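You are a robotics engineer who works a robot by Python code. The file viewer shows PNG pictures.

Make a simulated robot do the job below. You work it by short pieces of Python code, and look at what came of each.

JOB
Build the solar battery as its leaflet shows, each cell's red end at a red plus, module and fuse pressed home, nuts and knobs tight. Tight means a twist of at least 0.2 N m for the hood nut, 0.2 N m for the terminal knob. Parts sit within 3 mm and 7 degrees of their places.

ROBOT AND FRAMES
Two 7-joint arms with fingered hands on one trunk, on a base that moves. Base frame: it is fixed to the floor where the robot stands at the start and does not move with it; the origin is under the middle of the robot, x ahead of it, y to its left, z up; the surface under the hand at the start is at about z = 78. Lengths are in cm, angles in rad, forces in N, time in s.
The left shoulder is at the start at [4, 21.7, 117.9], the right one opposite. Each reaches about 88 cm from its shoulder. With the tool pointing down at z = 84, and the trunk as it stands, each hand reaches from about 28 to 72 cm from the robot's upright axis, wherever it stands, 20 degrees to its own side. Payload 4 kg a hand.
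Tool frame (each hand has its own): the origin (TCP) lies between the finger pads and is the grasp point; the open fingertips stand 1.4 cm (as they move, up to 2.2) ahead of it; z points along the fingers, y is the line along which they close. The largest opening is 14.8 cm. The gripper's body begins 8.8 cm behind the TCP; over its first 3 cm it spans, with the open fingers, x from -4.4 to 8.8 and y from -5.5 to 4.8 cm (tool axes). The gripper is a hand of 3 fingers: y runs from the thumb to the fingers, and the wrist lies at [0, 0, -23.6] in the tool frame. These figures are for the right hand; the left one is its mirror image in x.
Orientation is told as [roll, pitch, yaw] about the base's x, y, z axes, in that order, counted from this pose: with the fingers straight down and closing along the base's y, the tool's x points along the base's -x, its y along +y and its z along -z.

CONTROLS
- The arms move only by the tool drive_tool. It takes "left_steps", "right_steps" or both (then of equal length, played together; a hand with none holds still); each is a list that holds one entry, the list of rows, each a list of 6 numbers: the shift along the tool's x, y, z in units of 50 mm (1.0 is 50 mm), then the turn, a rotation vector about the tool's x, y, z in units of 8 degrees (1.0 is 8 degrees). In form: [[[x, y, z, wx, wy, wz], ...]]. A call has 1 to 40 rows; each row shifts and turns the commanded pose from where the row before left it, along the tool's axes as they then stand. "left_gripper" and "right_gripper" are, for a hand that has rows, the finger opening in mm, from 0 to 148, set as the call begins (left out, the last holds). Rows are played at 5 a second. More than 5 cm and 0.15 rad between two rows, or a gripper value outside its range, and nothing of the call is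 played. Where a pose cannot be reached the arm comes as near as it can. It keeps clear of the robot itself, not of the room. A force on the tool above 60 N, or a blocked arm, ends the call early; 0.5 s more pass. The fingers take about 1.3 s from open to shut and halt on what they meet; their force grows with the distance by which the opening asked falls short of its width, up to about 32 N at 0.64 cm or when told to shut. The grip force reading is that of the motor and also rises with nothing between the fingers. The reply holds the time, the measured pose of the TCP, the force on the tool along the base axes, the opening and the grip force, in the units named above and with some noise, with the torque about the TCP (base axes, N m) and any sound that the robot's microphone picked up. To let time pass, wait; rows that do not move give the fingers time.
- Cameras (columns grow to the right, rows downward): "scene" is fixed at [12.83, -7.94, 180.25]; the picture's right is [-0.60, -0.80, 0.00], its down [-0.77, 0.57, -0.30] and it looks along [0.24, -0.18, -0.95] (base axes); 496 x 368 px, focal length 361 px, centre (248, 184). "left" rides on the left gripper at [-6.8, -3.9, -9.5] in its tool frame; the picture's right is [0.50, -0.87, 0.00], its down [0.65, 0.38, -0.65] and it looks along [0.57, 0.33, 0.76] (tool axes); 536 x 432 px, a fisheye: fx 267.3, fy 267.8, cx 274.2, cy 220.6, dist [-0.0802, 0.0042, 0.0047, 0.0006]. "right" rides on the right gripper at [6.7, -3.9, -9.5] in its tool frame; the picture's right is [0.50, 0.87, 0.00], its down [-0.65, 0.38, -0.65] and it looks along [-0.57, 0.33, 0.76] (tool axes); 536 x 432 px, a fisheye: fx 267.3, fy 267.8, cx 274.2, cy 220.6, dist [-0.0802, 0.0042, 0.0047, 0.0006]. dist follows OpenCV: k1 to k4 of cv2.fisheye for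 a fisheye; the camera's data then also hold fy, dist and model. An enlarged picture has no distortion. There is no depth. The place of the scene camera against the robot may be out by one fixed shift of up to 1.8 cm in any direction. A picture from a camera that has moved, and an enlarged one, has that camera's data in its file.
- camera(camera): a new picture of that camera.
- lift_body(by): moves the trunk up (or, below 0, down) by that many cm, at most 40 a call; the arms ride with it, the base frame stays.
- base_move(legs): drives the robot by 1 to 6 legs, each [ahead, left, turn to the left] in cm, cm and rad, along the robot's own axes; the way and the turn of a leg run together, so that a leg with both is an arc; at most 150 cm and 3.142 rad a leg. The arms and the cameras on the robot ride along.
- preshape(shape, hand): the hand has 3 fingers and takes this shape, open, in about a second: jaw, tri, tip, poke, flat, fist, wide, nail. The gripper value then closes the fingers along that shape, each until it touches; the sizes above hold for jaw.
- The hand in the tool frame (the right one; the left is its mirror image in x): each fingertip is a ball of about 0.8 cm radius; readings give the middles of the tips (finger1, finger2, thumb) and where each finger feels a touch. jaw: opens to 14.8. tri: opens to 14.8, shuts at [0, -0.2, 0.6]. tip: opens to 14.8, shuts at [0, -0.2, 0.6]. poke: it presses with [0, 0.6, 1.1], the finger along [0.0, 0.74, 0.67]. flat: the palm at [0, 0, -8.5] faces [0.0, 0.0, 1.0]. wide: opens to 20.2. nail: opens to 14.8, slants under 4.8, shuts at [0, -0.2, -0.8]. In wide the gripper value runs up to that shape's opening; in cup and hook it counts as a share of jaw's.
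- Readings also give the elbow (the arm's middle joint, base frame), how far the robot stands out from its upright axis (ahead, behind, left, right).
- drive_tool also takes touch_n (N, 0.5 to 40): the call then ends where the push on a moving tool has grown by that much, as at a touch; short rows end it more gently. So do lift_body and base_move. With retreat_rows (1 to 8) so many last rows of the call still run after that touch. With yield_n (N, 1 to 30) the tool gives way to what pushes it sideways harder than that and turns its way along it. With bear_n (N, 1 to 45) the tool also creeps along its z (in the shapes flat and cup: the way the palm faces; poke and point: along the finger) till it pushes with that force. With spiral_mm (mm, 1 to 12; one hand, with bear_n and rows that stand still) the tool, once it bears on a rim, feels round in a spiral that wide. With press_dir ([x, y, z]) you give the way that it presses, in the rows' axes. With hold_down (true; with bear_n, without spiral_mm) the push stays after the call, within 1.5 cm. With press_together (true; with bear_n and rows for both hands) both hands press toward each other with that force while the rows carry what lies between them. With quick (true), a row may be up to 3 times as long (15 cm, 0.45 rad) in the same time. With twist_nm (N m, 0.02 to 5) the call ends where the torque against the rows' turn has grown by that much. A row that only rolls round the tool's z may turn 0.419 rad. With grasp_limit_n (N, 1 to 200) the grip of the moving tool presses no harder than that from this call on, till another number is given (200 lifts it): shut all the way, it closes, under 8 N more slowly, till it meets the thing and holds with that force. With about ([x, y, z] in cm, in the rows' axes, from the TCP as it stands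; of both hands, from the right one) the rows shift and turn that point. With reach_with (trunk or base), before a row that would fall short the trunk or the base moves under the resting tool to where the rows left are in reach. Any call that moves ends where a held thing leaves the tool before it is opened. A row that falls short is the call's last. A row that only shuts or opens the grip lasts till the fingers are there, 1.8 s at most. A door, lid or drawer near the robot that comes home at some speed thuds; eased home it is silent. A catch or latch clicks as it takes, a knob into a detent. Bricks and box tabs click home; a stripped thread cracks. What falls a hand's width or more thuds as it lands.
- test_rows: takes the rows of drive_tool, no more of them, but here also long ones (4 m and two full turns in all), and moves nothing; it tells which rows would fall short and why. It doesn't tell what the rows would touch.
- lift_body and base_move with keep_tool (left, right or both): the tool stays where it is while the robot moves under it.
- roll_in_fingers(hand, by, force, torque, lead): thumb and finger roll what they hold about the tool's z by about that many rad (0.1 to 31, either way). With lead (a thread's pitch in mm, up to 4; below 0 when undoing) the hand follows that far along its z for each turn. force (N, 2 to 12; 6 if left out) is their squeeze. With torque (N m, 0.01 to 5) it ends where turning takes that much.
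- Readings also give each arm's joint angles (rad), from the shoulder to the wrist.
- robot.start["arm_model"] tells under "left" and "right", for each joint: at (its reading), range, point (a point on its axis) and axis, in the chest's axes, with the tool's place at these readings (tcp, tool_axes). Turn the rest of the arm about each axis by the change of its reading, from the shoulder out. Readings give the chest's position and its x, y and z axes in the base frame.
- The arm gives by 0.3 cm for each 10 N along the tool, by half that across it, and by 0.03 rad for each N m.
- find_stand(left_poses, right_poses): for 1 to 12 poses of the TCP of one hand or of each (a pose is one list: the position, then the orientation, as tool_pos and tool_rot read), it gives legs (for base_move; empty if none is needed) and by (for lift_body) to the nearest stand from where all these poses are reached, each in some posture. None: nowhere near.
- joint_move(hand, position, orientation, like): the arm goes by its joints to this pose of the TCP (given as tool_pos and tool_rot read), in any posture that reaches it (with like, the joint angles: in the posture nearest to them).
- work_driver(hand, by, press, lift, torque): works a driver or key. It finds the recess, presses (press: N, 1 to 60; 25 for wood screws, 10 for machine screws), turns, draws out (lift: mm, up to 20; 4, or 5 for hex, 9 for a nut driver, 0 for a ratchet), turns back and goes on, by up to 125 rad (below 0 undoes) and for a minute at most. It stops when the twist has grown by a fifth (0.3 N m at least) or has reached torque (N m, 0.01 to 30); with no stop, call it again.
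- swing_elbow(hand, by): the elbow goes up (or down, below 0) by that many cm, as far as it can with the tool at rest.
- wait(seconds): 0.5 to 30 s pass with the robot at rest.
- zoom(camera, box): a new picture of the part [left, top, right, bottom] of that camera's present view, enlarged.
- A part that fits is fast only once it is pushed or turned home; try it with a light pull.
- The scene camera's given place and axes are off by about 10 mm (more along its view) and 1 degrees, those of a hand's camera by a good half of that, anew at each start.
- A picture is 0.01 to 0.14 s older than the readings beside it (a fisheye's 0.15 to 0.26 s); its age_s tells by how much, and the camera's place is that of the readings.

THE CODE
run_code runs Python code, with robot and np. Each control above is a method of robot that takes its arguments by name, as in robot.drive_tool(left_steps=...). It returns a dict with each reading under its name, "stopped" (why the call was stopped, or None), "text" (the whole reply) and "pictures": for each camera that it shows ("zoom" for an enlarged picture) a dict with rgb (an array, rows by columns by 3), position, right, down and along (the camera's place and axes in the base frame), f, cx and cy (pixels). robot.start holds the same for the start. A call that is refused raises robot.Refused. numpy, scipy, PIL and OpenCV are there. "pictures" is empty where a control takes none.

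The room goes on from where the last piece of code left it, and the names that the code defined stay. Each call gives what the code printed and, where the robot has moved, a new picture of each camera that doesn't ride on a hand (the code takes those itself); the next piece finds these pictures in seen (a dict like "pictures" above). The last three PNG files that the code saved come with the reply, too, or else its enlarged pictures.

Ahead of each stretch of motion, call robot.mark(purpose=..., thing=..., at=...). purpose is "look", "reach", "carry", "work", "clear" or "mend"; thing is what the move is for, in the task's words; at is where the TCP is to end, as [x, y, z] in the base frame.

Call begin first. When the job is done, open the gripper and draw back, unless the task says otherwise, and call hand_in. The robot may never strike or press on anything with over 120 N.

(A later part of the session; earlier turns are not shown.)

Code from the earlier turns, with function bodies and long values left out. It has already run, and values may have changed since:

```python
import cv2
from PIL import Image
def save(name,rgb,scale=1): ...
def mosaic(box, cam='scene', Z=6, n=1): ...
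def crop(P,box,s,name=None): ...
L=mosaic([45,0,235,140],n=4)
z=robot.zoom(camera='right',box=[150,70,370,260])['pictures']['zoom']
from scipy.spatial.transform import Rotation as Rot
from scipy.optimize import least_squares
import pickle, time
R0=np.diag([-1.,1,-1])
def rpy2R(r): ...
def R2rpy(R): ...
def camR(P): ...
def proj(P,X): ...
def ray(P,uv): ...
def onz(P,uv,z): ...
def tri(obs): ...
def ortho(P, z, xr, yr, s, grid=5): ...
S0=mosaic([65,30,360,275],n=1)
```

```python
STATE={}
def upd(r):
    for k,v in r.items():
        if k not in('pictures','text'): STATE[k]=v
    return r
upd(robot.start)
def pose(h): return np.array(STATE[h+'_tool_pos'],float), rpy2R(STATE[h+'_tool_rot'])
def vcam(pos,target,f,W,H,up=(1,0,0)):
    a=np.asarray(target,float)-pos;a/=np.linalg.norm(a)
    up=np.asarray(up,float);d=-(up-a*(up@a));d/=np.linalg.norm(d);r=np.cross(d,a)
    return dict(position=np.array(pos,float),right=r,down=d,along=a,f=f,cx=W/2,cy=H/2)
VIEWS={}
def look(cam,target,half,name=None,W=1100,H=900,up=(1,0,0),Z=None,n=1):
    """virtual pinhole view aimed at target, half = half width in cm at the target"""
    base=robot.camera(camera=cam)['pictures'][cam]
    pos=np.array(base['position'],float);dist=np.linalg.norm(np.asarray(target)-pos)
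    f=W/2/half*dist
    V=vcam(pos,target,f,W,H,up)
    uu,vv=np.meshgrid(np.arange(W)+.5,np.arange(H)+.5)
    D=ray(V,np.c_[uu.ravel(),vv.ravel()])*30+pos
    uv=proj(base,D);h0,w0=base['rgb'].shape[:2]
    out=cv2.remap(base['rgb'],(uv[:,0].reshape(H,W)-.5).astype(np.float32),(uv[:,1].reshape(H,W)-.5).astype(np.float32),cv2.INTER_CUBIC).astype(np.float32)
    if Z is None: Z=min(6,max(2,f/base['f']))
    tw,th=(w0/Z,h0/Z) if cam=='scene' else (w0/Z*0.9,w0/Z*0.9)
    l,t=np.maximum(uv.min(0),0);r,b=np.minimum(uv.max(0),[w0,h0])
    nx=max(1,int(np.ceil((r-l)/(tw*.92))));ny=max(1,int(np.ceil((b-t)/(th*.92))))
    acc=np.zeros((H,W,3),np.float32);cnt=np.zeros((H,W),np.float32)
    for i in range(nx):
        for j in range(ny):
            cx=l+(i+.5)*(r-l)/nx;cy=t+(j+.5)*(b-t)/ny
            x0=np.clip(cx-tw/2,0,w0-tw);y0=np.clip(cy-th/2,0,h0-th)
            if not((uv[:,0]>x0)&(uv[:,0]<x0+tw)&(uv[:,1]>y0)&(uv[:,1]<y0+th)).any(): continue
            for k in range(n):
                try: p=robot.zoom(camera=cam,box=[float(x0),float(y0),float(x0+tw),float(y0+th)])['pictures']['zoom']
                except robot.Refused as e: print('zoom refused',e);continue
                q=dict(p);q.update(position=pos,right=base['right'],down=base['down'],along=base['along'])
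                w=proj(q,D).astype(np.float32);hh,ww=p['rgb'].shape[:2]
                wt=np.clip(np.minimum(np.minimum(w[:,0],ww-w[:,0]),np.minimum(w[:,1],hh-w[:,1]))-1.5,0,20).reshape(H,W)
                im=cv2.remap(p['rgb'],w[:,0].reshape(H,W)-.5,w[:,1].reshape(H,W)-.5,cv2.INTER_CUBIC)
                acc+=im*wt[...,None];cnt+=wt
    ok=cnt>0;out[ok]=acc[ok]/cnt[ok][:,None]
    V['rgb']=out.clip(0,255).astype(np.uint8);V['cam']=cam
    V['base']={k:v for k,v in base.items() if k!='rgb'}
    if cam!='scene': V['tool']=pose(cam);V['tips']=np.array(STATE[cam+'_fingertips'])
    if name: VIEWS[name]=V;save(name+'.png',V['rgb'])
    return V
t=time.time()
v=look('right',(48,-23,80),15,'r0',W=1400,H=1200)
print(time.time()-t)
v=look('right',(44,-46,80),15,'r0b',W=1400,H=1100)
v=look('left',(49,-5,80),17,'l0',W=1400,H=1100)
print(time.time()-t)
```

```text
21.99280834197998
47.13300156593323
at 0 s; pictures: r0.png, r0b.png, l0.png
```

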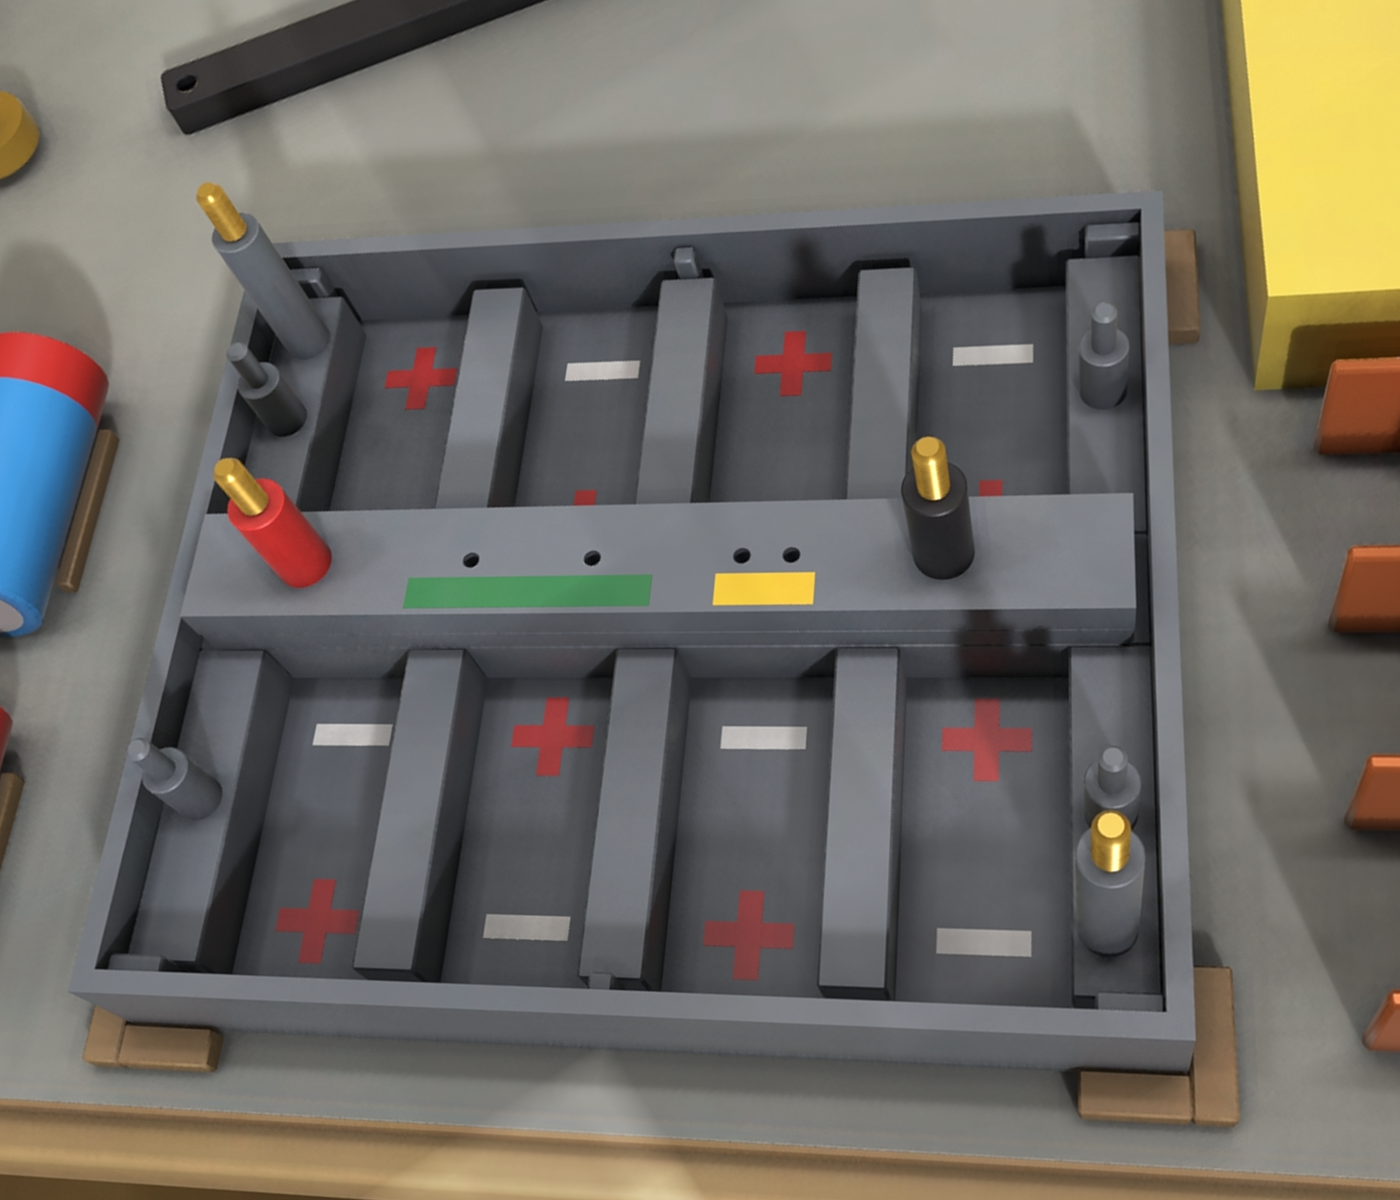

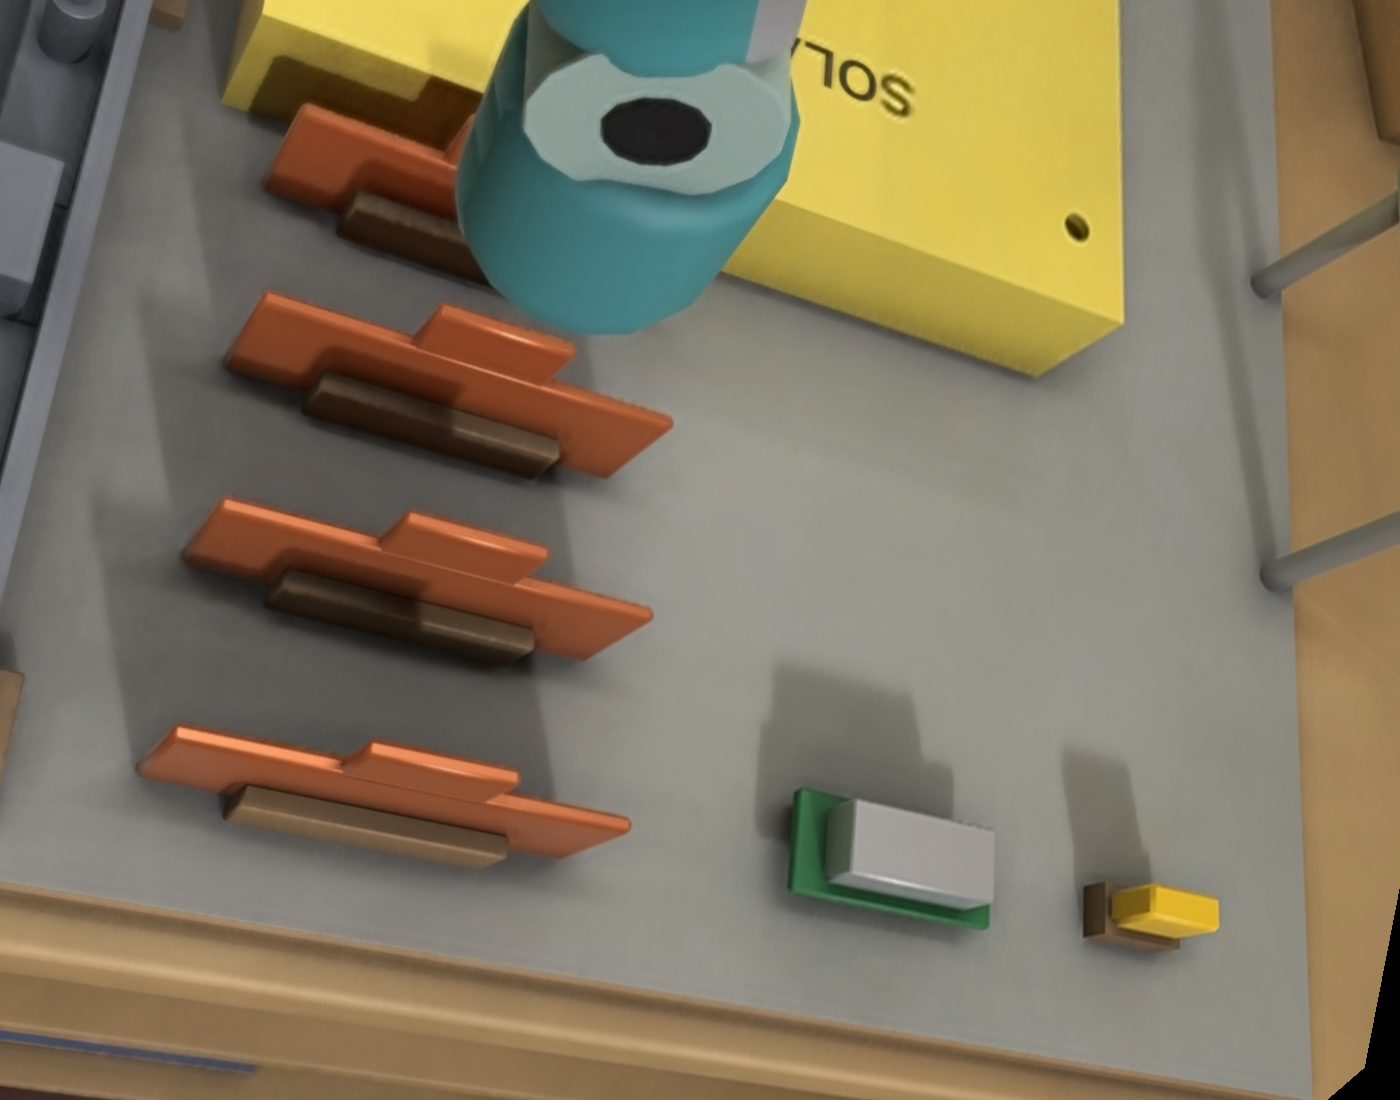

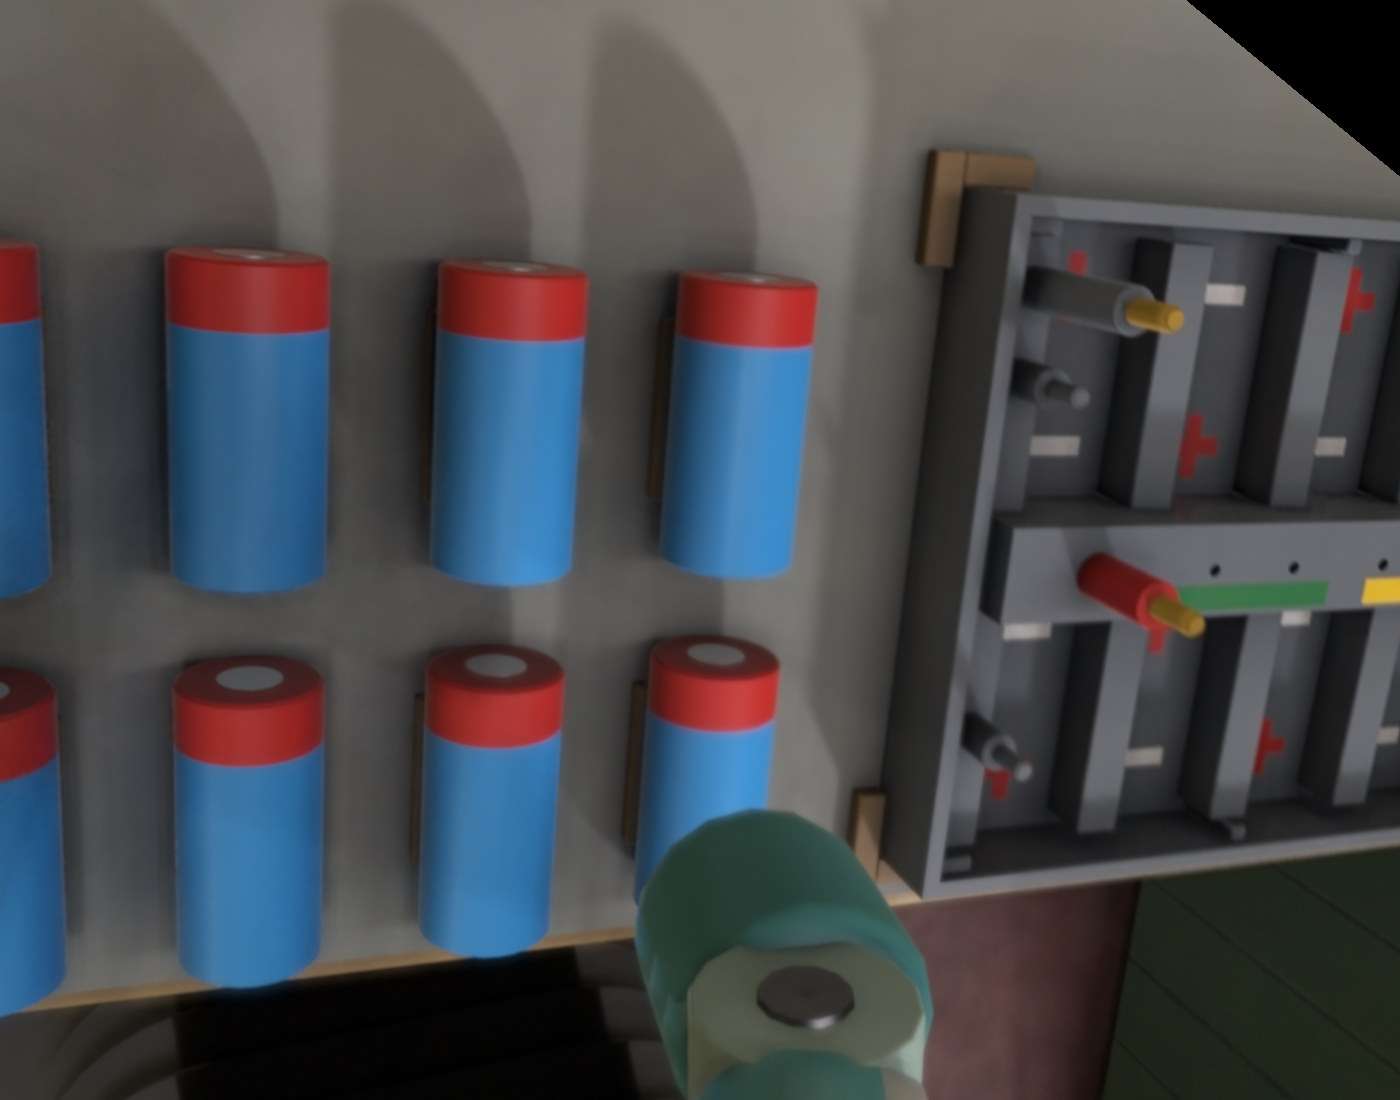

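```python
t=time.time()
v=look('scene',(48,-23,80),13,'s0',W=1300,H=1100)
v=look('scene',(44,-48,80),14,'s0b',W=1300,H=1000)
print(time.time()-t)
```

```text
11.360416173934937
at 0 s; pictures: s0.png, s0b.png
```

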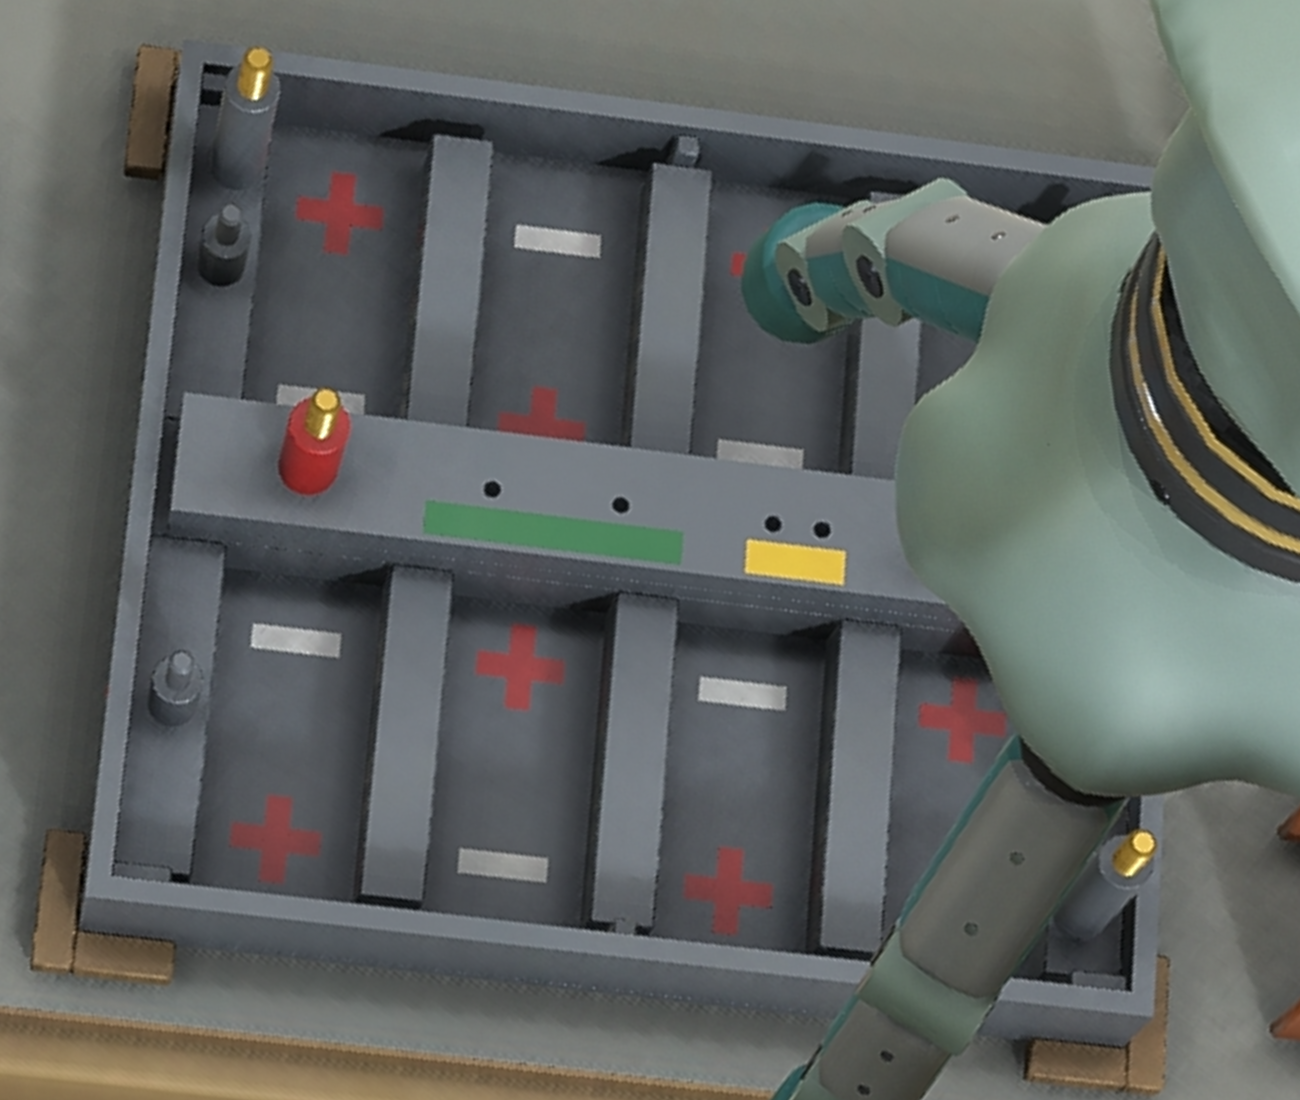

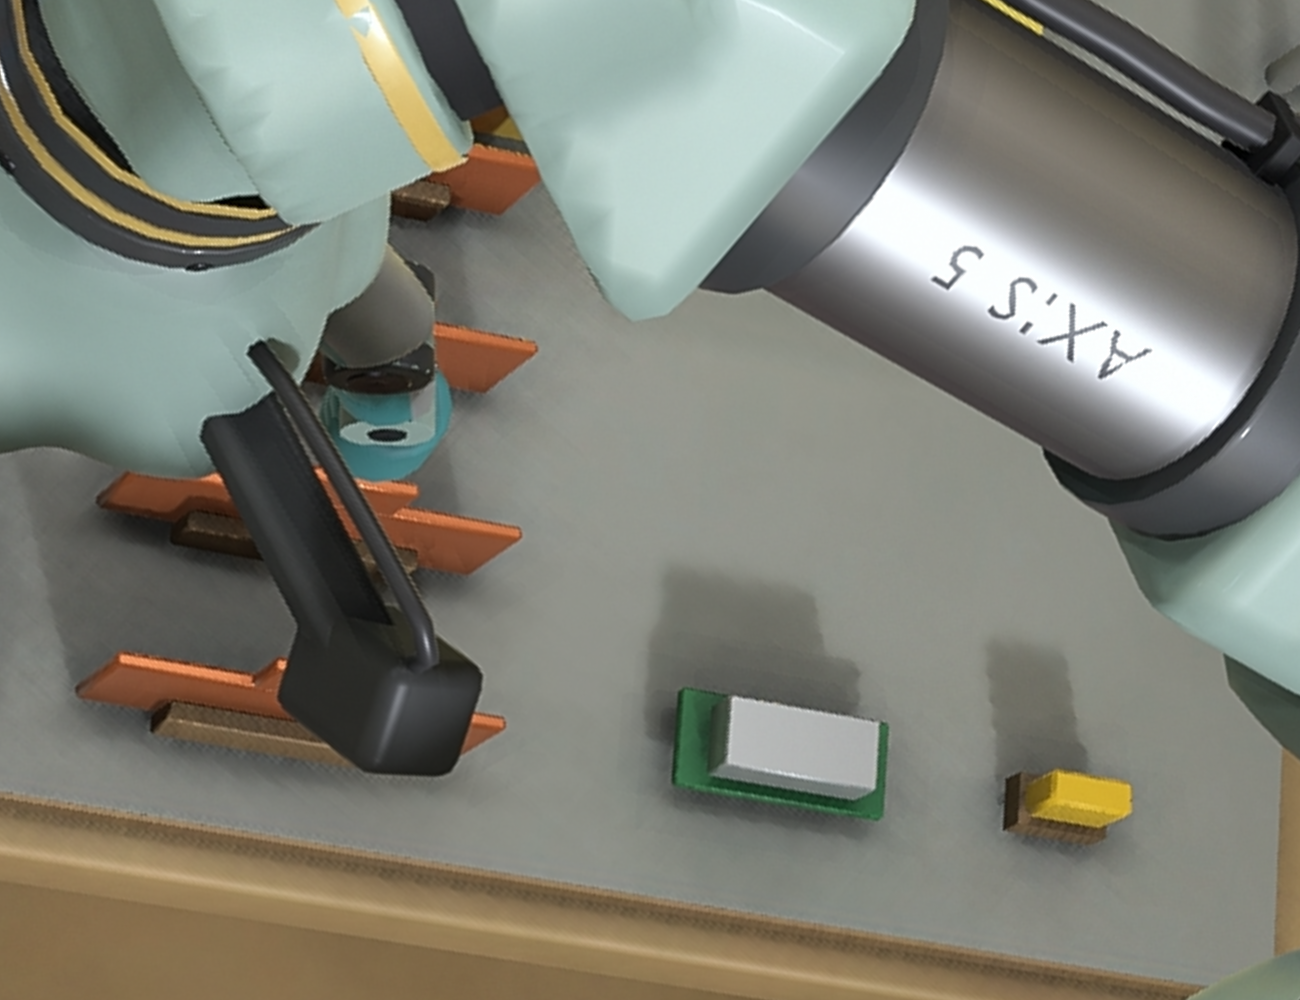

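```python
OBS={}
OBS['r0']=dict(h1=(471,560),h2=(592,558),f1=(742,555),f2=(791,554),gFL=(208,190),red=(227,467),blk=(928,447),gNR=(1110,825),pFL=(238,349),pNL=(139,748),pFR=(1104,312),pNR=(1113,757),
  cNL=(70,991),cNR=(1194,1041),cFR=(1162,191),F1p=(421,378),F3p=(794,363),N2p=(553,736),N4p=(987,740),N1p=(318,921),N3p=(749,935),F2m=(602,370),F4m=(993,354),N3m=(763,738),N2m=(526,928),N4m=(984,942),
  grNL=(403,608),grNR=(650,605),grFR=(653,575),yNR=(814,604),yFL=(714,573),spFL=(205,514),spNL=(181,619),bNLo=(84,1061),bNRo=(1238,1120))
OBS['l0']=dict(h1=(1215,570),h2=(1294,568),f1=(1383,565),gFL=(1174,320),red=(1194,623),pFL=(1080,398),pNL=(1023,771),cFL=(1019,195),cNL=(923,897),grNR=(1325,605),grFR=(1328,581),yFL=(1366,578),spFL=(1013,527),spNL=(1001,623))
OBS['s0']=dict(h1=(492,489),h2=(621,505),f1=(773,524),f2=(822,530),gFL=(258,57),red=(326,399),gNR=(1142,840),pFL=(231,213),pNL=(182,660),cFL=(184,40),cNL=(86,895),cNR=(1154,1016),F1p=(340,213),N2p=(520,668),N4p=(962,720),N1p=(275,839),N3p=(728,891),F2m=(557,241),N3m=(742,693),N2m=(502,865),N1m=(296,640),
  grNL=(423,532),grNR=(681,564),grFR=(683,533),yNR=(844,585),yFL=(747,539),spFL=(184,393),spNL=(171,510),bNLo=(32,967),bNRo=(1164,1088))
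OBS['r0b']=dict(modFL=(855,799),modFR=(995,829),modNR=(994,892),modNL=(850,871),pcbNL=(794,890),pcbFL=(799,789),fuFL=(1156,884),fuFR=(1216,897),L1a=(177,729),L1b=(629,823),L2b=(652,613),L3b=(672,422),L2tb=(547,551))
OBS['s0b']=dict(modFL=(731,695),modFR=(880,719),modNR=(876,785),modNL=(726,762),pcbNL=(675,785),pcbFL=(682,688),fuFL=(1058,770),fuFR=(1130,784),L1a=(121,657),L1b=(504,722),L2b=(521,532),L3b=(537,348),L2tb=(417,490))
CAL={c:np.zeros(6) for c in('scene','left','right')}
DV={}
def corr(V,cal=None,dv=None):
    """view with corrected pose"""
    cal=CAL[V['cam']] if cal is None else cal
    Q=dict(V);Rv=camR(V);pos=V['position']
    if V['cam']=='scene':
        dR=Rot.from_rotvec(cal[3:]).as_matrix();pos=pos+cal[:3]
    else:
        p,R=V['tool'];dR=R@Rot.from_rotvec(cal[3:]).as_matrix()@R.T;pos=pos+R@cal[:3]
        if dv is not None:
            d2=Rot.from_rotvec(dv[3:]).as_matrix();pos=p+d2@(pos-p)+dv[:3];dR=d2@dR
    Rv=dR@Rv;Q.update(position=pos,right=Rv[:,0],down=Rv[:,1],along=Rv[:,2]);return Q
def posekey(V): return (V['cam'],)+tuple(np.round(V['position'],1))
def CV(name):
    V=VIEWS[name];return corr(V,dv=DV.get(posekey(V)))
PTS={};KNOWN={};EXTRA=[];TOBS={}
def bundle(verbose=True,sp=0.04,sr=0.0015):
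    cnt={}
    for v,o in OBS.items():
        for k in o: cnt.setdefault(k,set()).add(posekey(VIEWS[v]))
    names=[k for k in cnt if len(cnt[k])>=2 or k in KNOWN]
    X0=np.array([PTS[k] if k in PTS else (KNOWN[k][0] if k in KNOWN else tri([(CV(v),o[k]) for v,o in OBS.items() if k in o])[0]) for k in names])
    cams=['scene','left','right'];keys=sorted({posekey(VIEWS[v]) for v in OBS if VIEWS[v]['cam']!='scene'})
    ix={k:i for i,k in enumerate(names)};n0=18+6*len(keys)
    prep={v:([k for k in o if k in ix]) for v,o in OBS.items()}
    light={v:{k:x for k,x in VIEWS[v].items() if k!='rgb'} for v in list(OBS)+list(TOBS)}
    def res(x,rep=False):
        X=x[n0:].reshape(-1,3);out=[]
        for v,ks in prep.items():
            if not ks: continue
            V=light[v];c=cams.index(V['cam']);dv=None
            if c: j=keys.index(posekey(V));dv=x[18+6*j:24+6*j]
            Q=corr(V,x[6*c:6*c+6],dv)
            e=(proj(Q,X[[ix[k] for k in ks]])-np.array([OBS[v][k] for k in ks]))
            if rep: print(v,'rms px %.2f'%np.sqrt((e**2).mean()),[(k,np.round(a,1).tolist()) for k,a in zip(ks,e) if np.abs(a).max()>3.5])
            out.append((e/1.2).ravel())
        for v,lst in TOBS.items():
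            V=light[v];c=cams.index(V['cam']);Q=corr(V,x[6*c:6*c+6])
            for Xw,uv,s in lst:
                e=(proj(Q,Xw)[0]-uv)
                if rep: print(v,'tip',e)
                out.append(e/s)
        out.append(x[0:6]/[1.2,1.2,1.5,.015,.015,.015])
        for c in(1,2): out.append(x[6*c:6*c+6]/[.4,.4,.4,.008,.008,.008])
        out.append((x[18:n0].reshape(-1,6)/[sp,sp,sp,sr,sr,sr]).ravel())
        for k,(p,s) in KNOWN.items():
            if k in ix: out.append((X[ix[k]]-p)/s)
        for f in EXTRA: out.append(np.atleast_1d(f(lambda k:X[ix[k]])))
        return np.concatenate(out)
    x0=np.concatenate([CAL[c] for c in cams]+[DV.get(k,np.zeros(6)) for k in keys]+[X0.ravel()])
    s=least_squares(res,x0,loss='soft_l1',f_scale=2,x_scale='jac',max_nfev=40)
    for i,c in enumerate(cams): CAL[c]=s.x[6*i:6*i+6]
    for j,k in enumerate(keys): DV[k]=s.x[18+6*j:24+6*j]
    for k in names: PTS[k]=s.x[n0:].reshape(-1,3)[ix[k]]
    sd=np.sqrt(np.diag(np.linalg.inv(s.jac.T@s.jac)))
    if verbose:
        res(s.x,True)
        for i,c in enumerate(cams): print(c,CAL[c][:3],np.degrees(CAL[c][3:]),'sd',sd[6*i:6*i+3],np.degrees(sd[6*i+3:6*i+6]))
        for k in keys: print(k,DV[k][:3],np.degrees(DV[k][3:]))
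        print('h1 sd',sd[n0+3*ix['h1']:n0+3*ix['h1']+3])
bundle()
for k,p in PTS.items(): print(k,np.round(p,2))
```

```text
r0 rms px 0.46 []
l0 rms px 0.52 []
s0 rms px 0.37 []
r0b rms px 0.55 []
s0b rms px 0.60 []
scene [-1.306  1.236  1.021] [ 0.105 -0.338 -0.346] sd [0.63  0.614 0.839] [0.347 0.334 0.321]
left [-0.07  -0.351 -0.009] [-0.108  0.183  0.114] sd [0.344 0.384 0.305] [0.321 0.335 0.316]
right [-0.057  0.214  0.078] [-0.012  0.091 -0.556] sd [0.33  0.365 0.304] [0.313 0.317 0.32 ]
('left', np.float64(59.4), np.float64(7.0), np.float64(112.2)) [ 0.001 -0.003  0.   ] [ 0.006  0.007 -0.006]
('right', np.float64(30.6), np.float64(-29.4), np.float64(111.9)) [ 0.001  0.002 -0.001] [-0.001  0.003  0.016]
h1 sd [0.331 0.354 0.474]
h1 [ 47.77 -18.42  82.76]
h2 [ 47.55 -20.98  82.78]
f1 [ 47.29 -24.03  82.78]
f2 [ 47.2  -25.    82.81]
gFL [ 55.01 -13.39  86.64]
red [ 48.06 -14.8   86.53]
gNR [ 39.91 -30.33  86.51]
pFL [ 52.88 -13.11  83.93]
pNL [ 43.62 -12.36  83.82]
cNL [ 39.43 -10.74  82.03]
cNR [ 37.62 -31.49  82.27]
F1p [ 54.81 -15.62  79.65]
N2p [ 45.16 -19.39  79.55]
N4p [ 44.43 -28.43  79.47]
N1p [ 41.41 -14.52  79.47]
N3p [ 40.65 -23.57  79.5 ]
F2m [ 54.44 -20.13  79.65]
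N3m [ 44.79 -23.9   79.56]
N2m [ 41.02 -19.03  79.52]
grNL [ 46.8  -17.06  82.77]
grNR [ 46.37 -22.19  82.77]
grFR [ 47.04 -22.23  82.74]
yNR [ 46.08 -25.43  82.78]
yFL [ 46.96 -23.49  82.78]
spFL [ 49.52 -12.32  82.72]
spNL [ 47.06 -12.14  82.69]
bNLo [38.66 -9.83 79.57]
bNRo [ 36.81 -32.27  79.78]
cFL [ 57.31 -12.2   82.27]
modFL [ 38.8  -48.51  81.34]
modFR [ 38.56 -51.99  81.35]
modNR [ 37.16 -51.89  81.32]
modNL [ 37.34 -48.41  81.27]
pcbNL [ 36.98 -47.58  80.44]
pcbFL [ 39.14 -47.81  80.31]
fuFL [ 37.74 -56.16  81.5 ]
fuFR [ 37.61 -57.97  81.39]
L1a [ 38.15 -34.67  82.53]
L1b [ 37.54 -43.    82.28]
L2b [ 41.69 -43.39  82.25]
L3b [ 45.79 -43.74  82.3 ]
L2tb [ 41.82 -40.43  84.07]
at 0 s; pictures: none, as the robot has not moved
```

```python
YB=np.radians(-4.9)
def P6(x,y,z,yaw): return [x,y,z,0,0,float(np.radians(yaw)+YB)]
lp=[P6(70,1.5,80.5,0),P6(69,7.5,80.5,0),P6(53,10,82,0),P6(52,-29,83,0),P6(52,-29,83,180),P6(40,-30.3,87,0),P6(55,-13.4,87,0),P6(51,14,81,0)]
rp=[P6(38,-39,84,90),P6(39,-18,84,90),P6(56,-17,84,90),P6(60,-46,85,90),P6(47.5,-22,88,-90),P6(37.7,-57,82,0),P6(67,-17,80.5,110)]
r=robot.find_stand(left_poses=lp,right_poses=rp);print(r['text'] if isinstance(r,dict) and 'text' in r else r)
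AM=robot.start['arm_model']
def fk(h,q,full=False):
    m=AM[h];R=np.eye(3);t=np.zeros(3);pts=[];axs=[]
    for i in range(7):
        a=np.array(m['axis'][i]);a=a/np.linalg.norm(a);p=np.array(m['point'][i])
        pts.append(R@p+t);axs.append(R@a)
        Ri=Rot.from_rotvec(a*(q[i]-m['at'][i])).as_matrix()
        t=t+R@(p-Ri@p);R=R@Ri
    o=(R@np.array(m['tcp'])+t,R@np.array(m['tool_axes']).T)
    return o+(np.array(pts),np.array(axs)) if full else o
def ik(h,p,R,q0,chest):
    rg=np.array(AM[h]['range']);q0=np.clip(q0,rg[:,0]+1e-3,rg[:,1]-1e-3)
    def f(q):
        a,b=fk(h,q);return np.r_[a+chest-p,20*Rot.from_matrix(b@R.T).as_rotvec(),0.05*(q-q0)]
    s=least_squares(f,q0,bounds=(rg[:,0],rg[:,1]));return s.x,np.linalg.norm(s.fun[:6])
for h in('left','right'):
    p,R=fk(h,np.array(STATE[h+'_joint angles']));print(h,p+STATE['chest position'],pose(h)[0])
for bx,by in[(0,0),(4,-12),(5,-15)]:
    print('base',bx,by)
    for h,ps in(('left',lp),('right',rp)):
        for p in ps:
            q,e=ik(h,np.array(p[:3]),rpy2R(p[3:]),np.array(AM[h]['at']),np.array([.58+bx,by,117.83]))
            print(' ',h,np.round(p[:3]),round(np.degrees(p[5])),q.round(2),round(e,2))
```

```text
legs: [[7.5, -15.0, 0.0]]
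by: -20.0
left [ 52.476  11.184 103.256] [ 52.92  10.99 102.76]
right [ 37.01  -25.447 102.799] [ 37.37 -25.59 102.37]
base 0 0
  left [70.  2. 80.] -5 [ 1.35 -0.21 -1.58  0.19 -2.08  1.45 -1.66] 3.83
  left [69.  8. 80.] -5 [ 1.35 -0.13 -1.6   0.19 -2.07  1.52 -1.77] 2.2
  left [53 10 82] -5 [ 1.37  0.4  -1.66  1.48 -2.25  1.67 -1.05] 0.0
  left [ 52 -29  83] -5 [ 1.31 -0.4  -1.57  0.81 -2.27  1.48 -0.86] 6.4
  left [ 52 -29  83] 175 [ 1.31 -0.4  -1.57  0.81 -2.27  1.48  2.28] 6.41
  left [ 40. -30.  87.] -5 [ 1.35 -0.4  -1.57  1.15 -2.31  1.66 -0.6 ] 4.76
  left [ 55. -13.  87.] -5 [ 1.45 -0.29 -1.65  0.72 -2.15  1.76 -1.18] 0.0
  left [51 14 81] -5 [ 1.35  0.51 -1.66  1.6  -2.27  1.65 -1.04] 0.0
  right [ 38 -39  84] 85 [ 1.25  1.29 -1.54  2.04 -2.27  1.63  0.37] 0.0
  right [ 39 -18  84] 85 [ 1.32  0.77 -1.63  2.15 -2.4   1.79  0.93] 0.0
  right [ 56 -17  84] 85 [ 1.37  0.51 -1.57  1.41 -2.26  1.74  0.46] 0.0
  right [ 60 -46  85] 85 [ 1.37  0.74 -1.48  0.79 -2.17  1.72 -0.4 ] 0.0
  right [ 48. -22.  88.] -95 [ 1.    0.66 -0.87  1.72 -2.86  2.52  3.  ] 3.28
  right [ 38. -57.  82.] -5 [ 1.09  1.43 -1.43  1.55 -2.06  1.47  1.36] 0.0
  right [ 67. -17.  80.] 105 [ 1.33  0.02 -1.41  0.22 -2.27  1.65 -0.56] 0.03
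base 4 -12
  left [70.  2. 80.] -5 [ 1.36  0.07 -1.63  0.46 -2.08  1.61 -1.74] 0.0
  left [69.  8. 80.] -5 [ 1.36  0.26 -1.64  0.7  -2.08  1.6  -1.69] 0.0
  left [53 10 82] -5 [ 1.37  0.73 -1.68  1.74 -2.25  1.63 -1.11] 0.0
  left [ 52 -29  83] -5 [ 1.36 -0.29 -1.66  0.98 -2.24  1.72 -0.9 ] 0.0
  left [ 52 -29  83] 175 [ 1.15 -0.31 -1.26  0.98 -2.86  2.08  1.97] 0.0
  left [ 40. -30.  87.] -5 [ 1.39 -0.26 -1.62  1.49 -2.35  1.89 -0.51] 0.0
  left [ 55. -13.  87.] -5 [ 1.45  0.15 -1.63  1.43 -2.23  1.78 -0.93] 0.0
  left [51 14 81] -5 [ 1.35  0.84 -1.7   1.8  -2.25  1.59 -1.13] 0.0
  right [ 38 -39  84] 85 [ 1.27  1.08 -1.62  2.32 -2.42  1.74  0.82] 0.0
  right [ 39 -18  84] 85 [ 1.32  0.42 -1.66  2.17 -2.46  1.87  1.25] 0.0
  right [ 56 -17  84] 85 [ 1.37  0.3  -1.59  1.48 -2.31  1.78  0.73] 0.0
  right [ 60 -46  85] 85 [ 1.37  0.8  -1.54  1.35 -2.21  1.72  0.11] 0.0
  right [ 48. -22.  88.] -95 [ 1.05  0.42 -0.97  1.66 -2.86  2.64  3.  ] 7.44
  right [ 38. -57.  82.] -5 [ 1.09  1.46 -1.48  2.03 -2.23  1.49  1.83] 0.0
  right [ 67. -17.  80.] 105 [ 1.33  0.02 -1.54  0.67 -2.24  1.67 -0.11] 0.0
base 5 -15
  left [70.  2. 80.] -5 [ 1.36  0.21 -1.64  0.68 -2.09  1.61 -1.66] 0.0
  left [69.  8. 80.] -5 [ 1.36  0.36 -1.64  0.81 -2.08  1.59 -1.67] 0.0
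  left [53 10 82] -5 [ 1.37  0.81 -1.69  1.77 -2.24  1.61 -1.14] 0.0
  left [ 52 -29  83] -5 [ 1.36 -0.18 -1.66  1.18 -2.28  1.74 -0.82] 0.0
  left [ 52 -29  83] 175 [ 1.13 -0.2  -1.28  1.18 -2.86  2.14  2.01] 0.0
  left [ 40. -30.  87.] -5 [ 1.37 -0.18 -1.61  1.63 -2.38  1.92 -0.46] 0.0
  left [ 55. -13.  87.] -5 [ 1.44  0.24 -1.63  1.54 -2.24  1.79 -0.91] 0.0
  left [51 14 81] -5 [ 1.35  0.92 -1.71  1.83 -2.24  1.56 -1.17] 0.0
  right [ 38 -39  84] 85 [ 1.28  1.   -1.64  2.37 -2.45  1.77  0.93] 0.0
  right [ 39 -18  84] 85 [ 1.32  0.33 -1.66  2.15 -2.47  1.89  1.31] 0.0
  right [ 56 -17  84] 85 [ 1.37  0.24 -1.6   1.48 -2.31  1.78  0.78] 0.0
  right [ 60 -46  85] 85 [ 1.37  0.79 -1.55  1.44 -2.22  1.73  0.21] 0.0
  right [ 48. -22.  88.] -95 [ 1.08  0.35 -1.01  1.61 -2.86  2.66  3.  ] 8.4
  right [ 38. -57.  82.] -5 [ 1.07  1.44 -1.48  2.13 -2.28  1.51  1.94] 0.0
  right [ 67. -17.  80.] 105 [ 1.33 -0.03 -1.55  0.68 -2.25  1.68 -0.06] 0.0
at 0 s; pictures: scene
```

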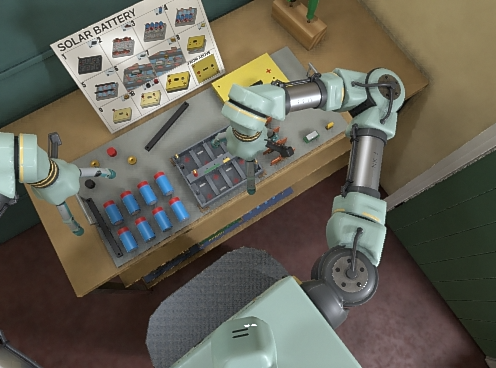

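```python
v=look('right',(25,-10,20),50,'rb',W=1000,H=800,Z=2)
v=look('left',(30,0,30),50,'lb',W=1000,H=800,Z=2)
save('sc.png',robot.camera(camera='scene')['pictures']['scene']['rgb'],2.2)
```

```text
at 0 s; pictures: rb.png, lb.png, sc.png
```

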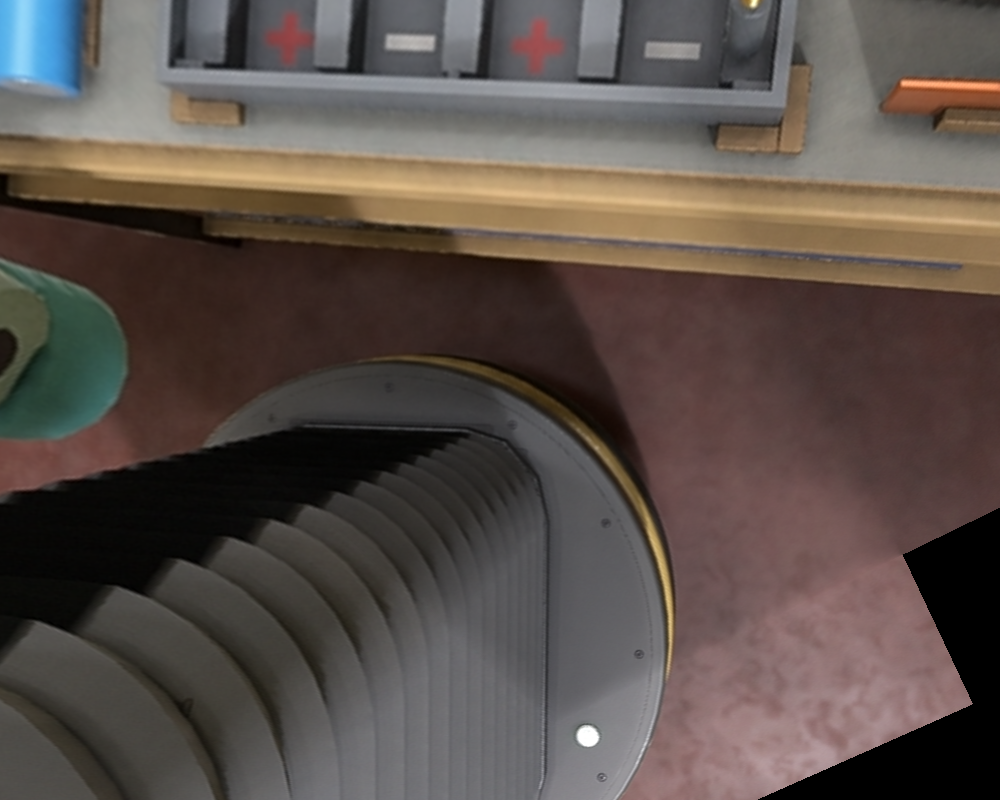

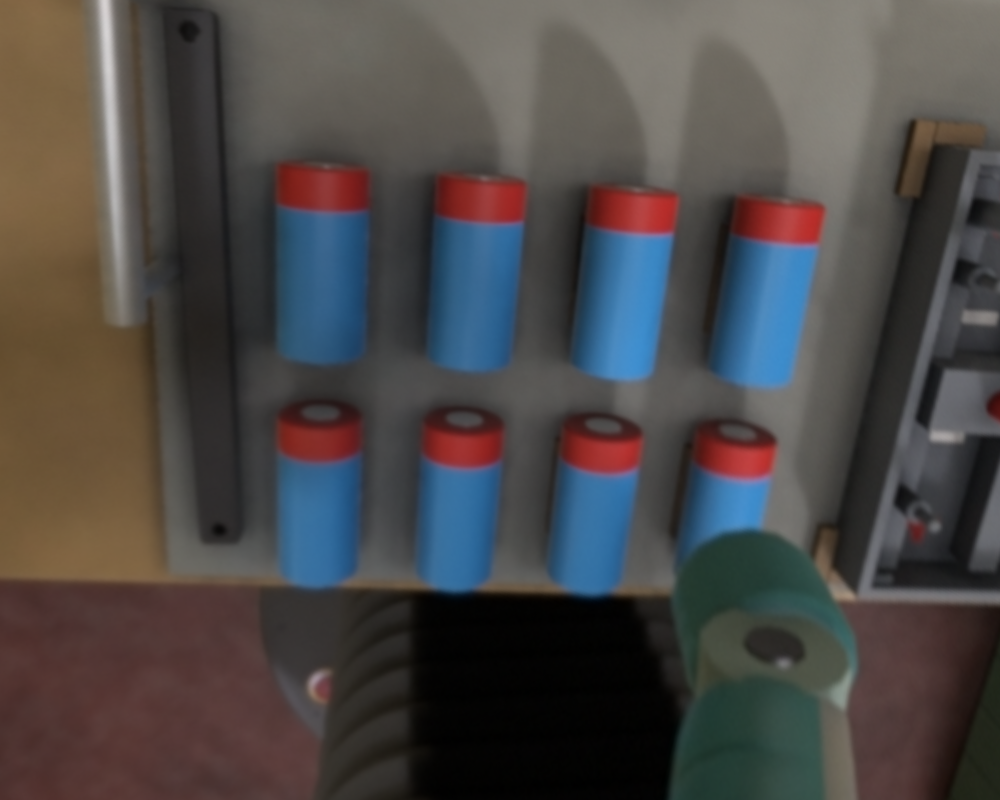

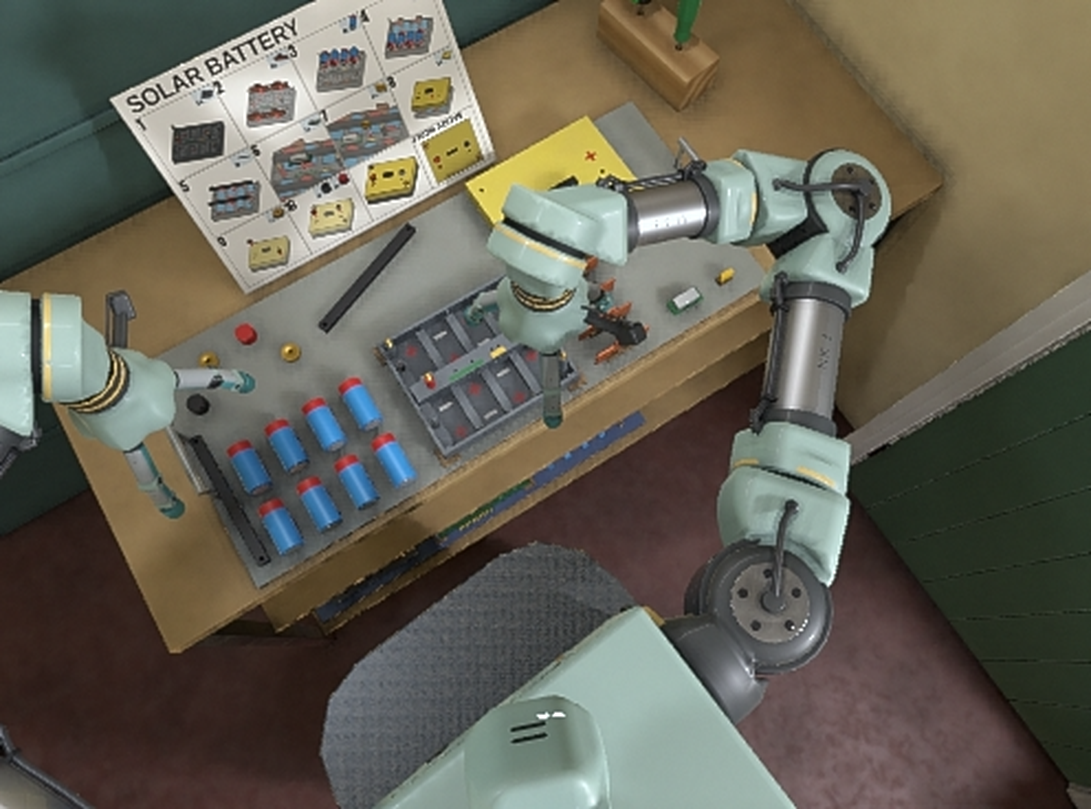

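```python
sc=dict(robot.start['pictures']['scene']);sc['cam']='scene';sc=corr(sc)
print('table corner',onz(sc,[(943/2.2,180/2.2),(170/2.2,653/2.2)],78))
print('wall floor',onz(sc,[(850/2.2,490/2.2),(1090/2.2,790/2.2)],0))
print('leaflet foot',onz(sc,[(247/2.2,293/2.2),(495/2.2,162/2.2)],78))
print('base rim',onz(CV('rb'),[(420,355),(670,600),(590,430)],15),'shelf',onz(CV('rb'),[(240,245),(990,292)],20))
v=look('right',(76,-18,86),32,'rleaf',W=1200,H=900,Z=2.5)
Lc=dict(L);Lc['cam']='scene';Lc=corr(Lc)
```

```text
table corner [[ 30.5   -94.601  78.   ]
 [ 40.313  30.726  78.   ]]
wall floor [[ -0.72  -84.342   0.   ]
 [-76.446 -80.26    0.   ]]
leaflet foot [[ 77.213  -1.995  78.   ]
 [ 73.454 -43.042  78.   ]]
base rim [[ 29.027   0.007  15.   ]
 [  4.202 -26.838  15.   ]
 [ 21.5   -18.332  15.   ]] shelf [[ 40.406  18.218  20.   ]
 [ 35.396 -54.534  20.   ]]
at 0 s; pictures: rleaf.png
```

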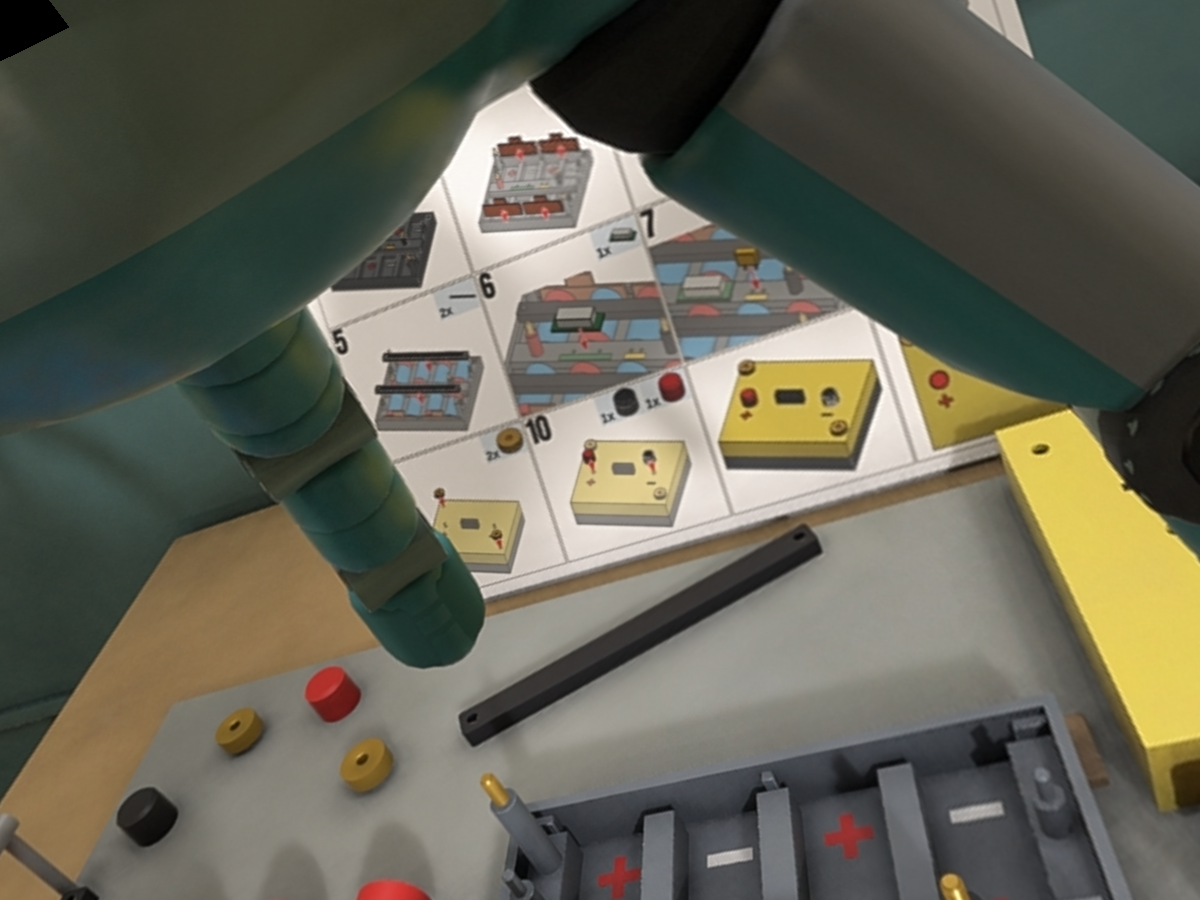

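```python
LOG=[]
def show(r,h):
    p=r[h+'_tool_pos'];print('t=%.1f'%r['time_s'],h,'pos',p,'rot',np.round(np.degrees(r[h+'_tool_rot']),2),'F',r[h+'_force'],'T',r[h+'_wrist_torque'],'open',r[h+'_opening'],'grip',r[h+'_finger_force'],'stopped:',r['stopped'])
robot.mark(purpose='reach',thing='first link plate',at=[41.9,-38.6,102.4])
r=upd(robot.base_move(legs=[[4.5,-13,0]]))
print(r['text'])
v=look('right',(48,-23,80),15,'r1',W=1400,H=1100)
v=look('right',(45,-42,81),13,'r1b',W=1300,H=1100)
v=look('left',(49,-15,80),17,'l1',W=1400,H=1100)
```

```text
time_s: 2.2
left_tool_pos: [57.22, -1.47, 102.82]
left_tool_rot: [0.0, 0.001, 0.005]
left_force: [-0.3, -0.5, -0.1]
left_wrist_torque: [-0.02, -0.02, 0.04]
left_opening: 14.79
left_finger_force: 0.0
left_shape: jaw
left_fingertips: [[-7.13, 4.07, 0.59], [7.13, 4.11, 0.5], [0.03, -8.2, 0.66]]
left_joint angles: [1.759, 0.449, -1.587, 1.567, -2.068, 2.004, -1.112]
left_elbow: [41.94, 22.06, 124.37]
right_tool_pos: [41.99, -38.13, 102.3]
right_tool_rot: [0.0, 0.001, 0.005]
right_force: [-0.3, 0.6, -0.3]
right_wrist_torque: [-0.01, 0.04, -0.03]
right_opening: 14.79
right_finger_force: 0.1
right_shape: jaw
right_fingertips: [[7.07, 4.05, 0.61], [-7.08, 4.11, 0.56], [0.01, -8.22, 0.61]]
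right_joint angles: [1.534, 0.976, -1.208, 2.25, -2.236, 2.328, 2.007]
right_elbow: [31.7, -62.93, 118.3]
trunk travel left (down, up): [-35.0, 15.6]
robot x, y, heading: [4.0, -12.69, 0.009]
stands out: [62.2, 27.6, 41.3, 57.5]
chest position: [4.88, -12.76, 117.72]
chest axes: [[1.0, 0.0045, -0.0042], [-0.0045, 1.0, 0.0001], [0.0042, -0.0001, 1.0]]
at 2 s; pictures: scene, r1.png, r1b.png, l1.png
```

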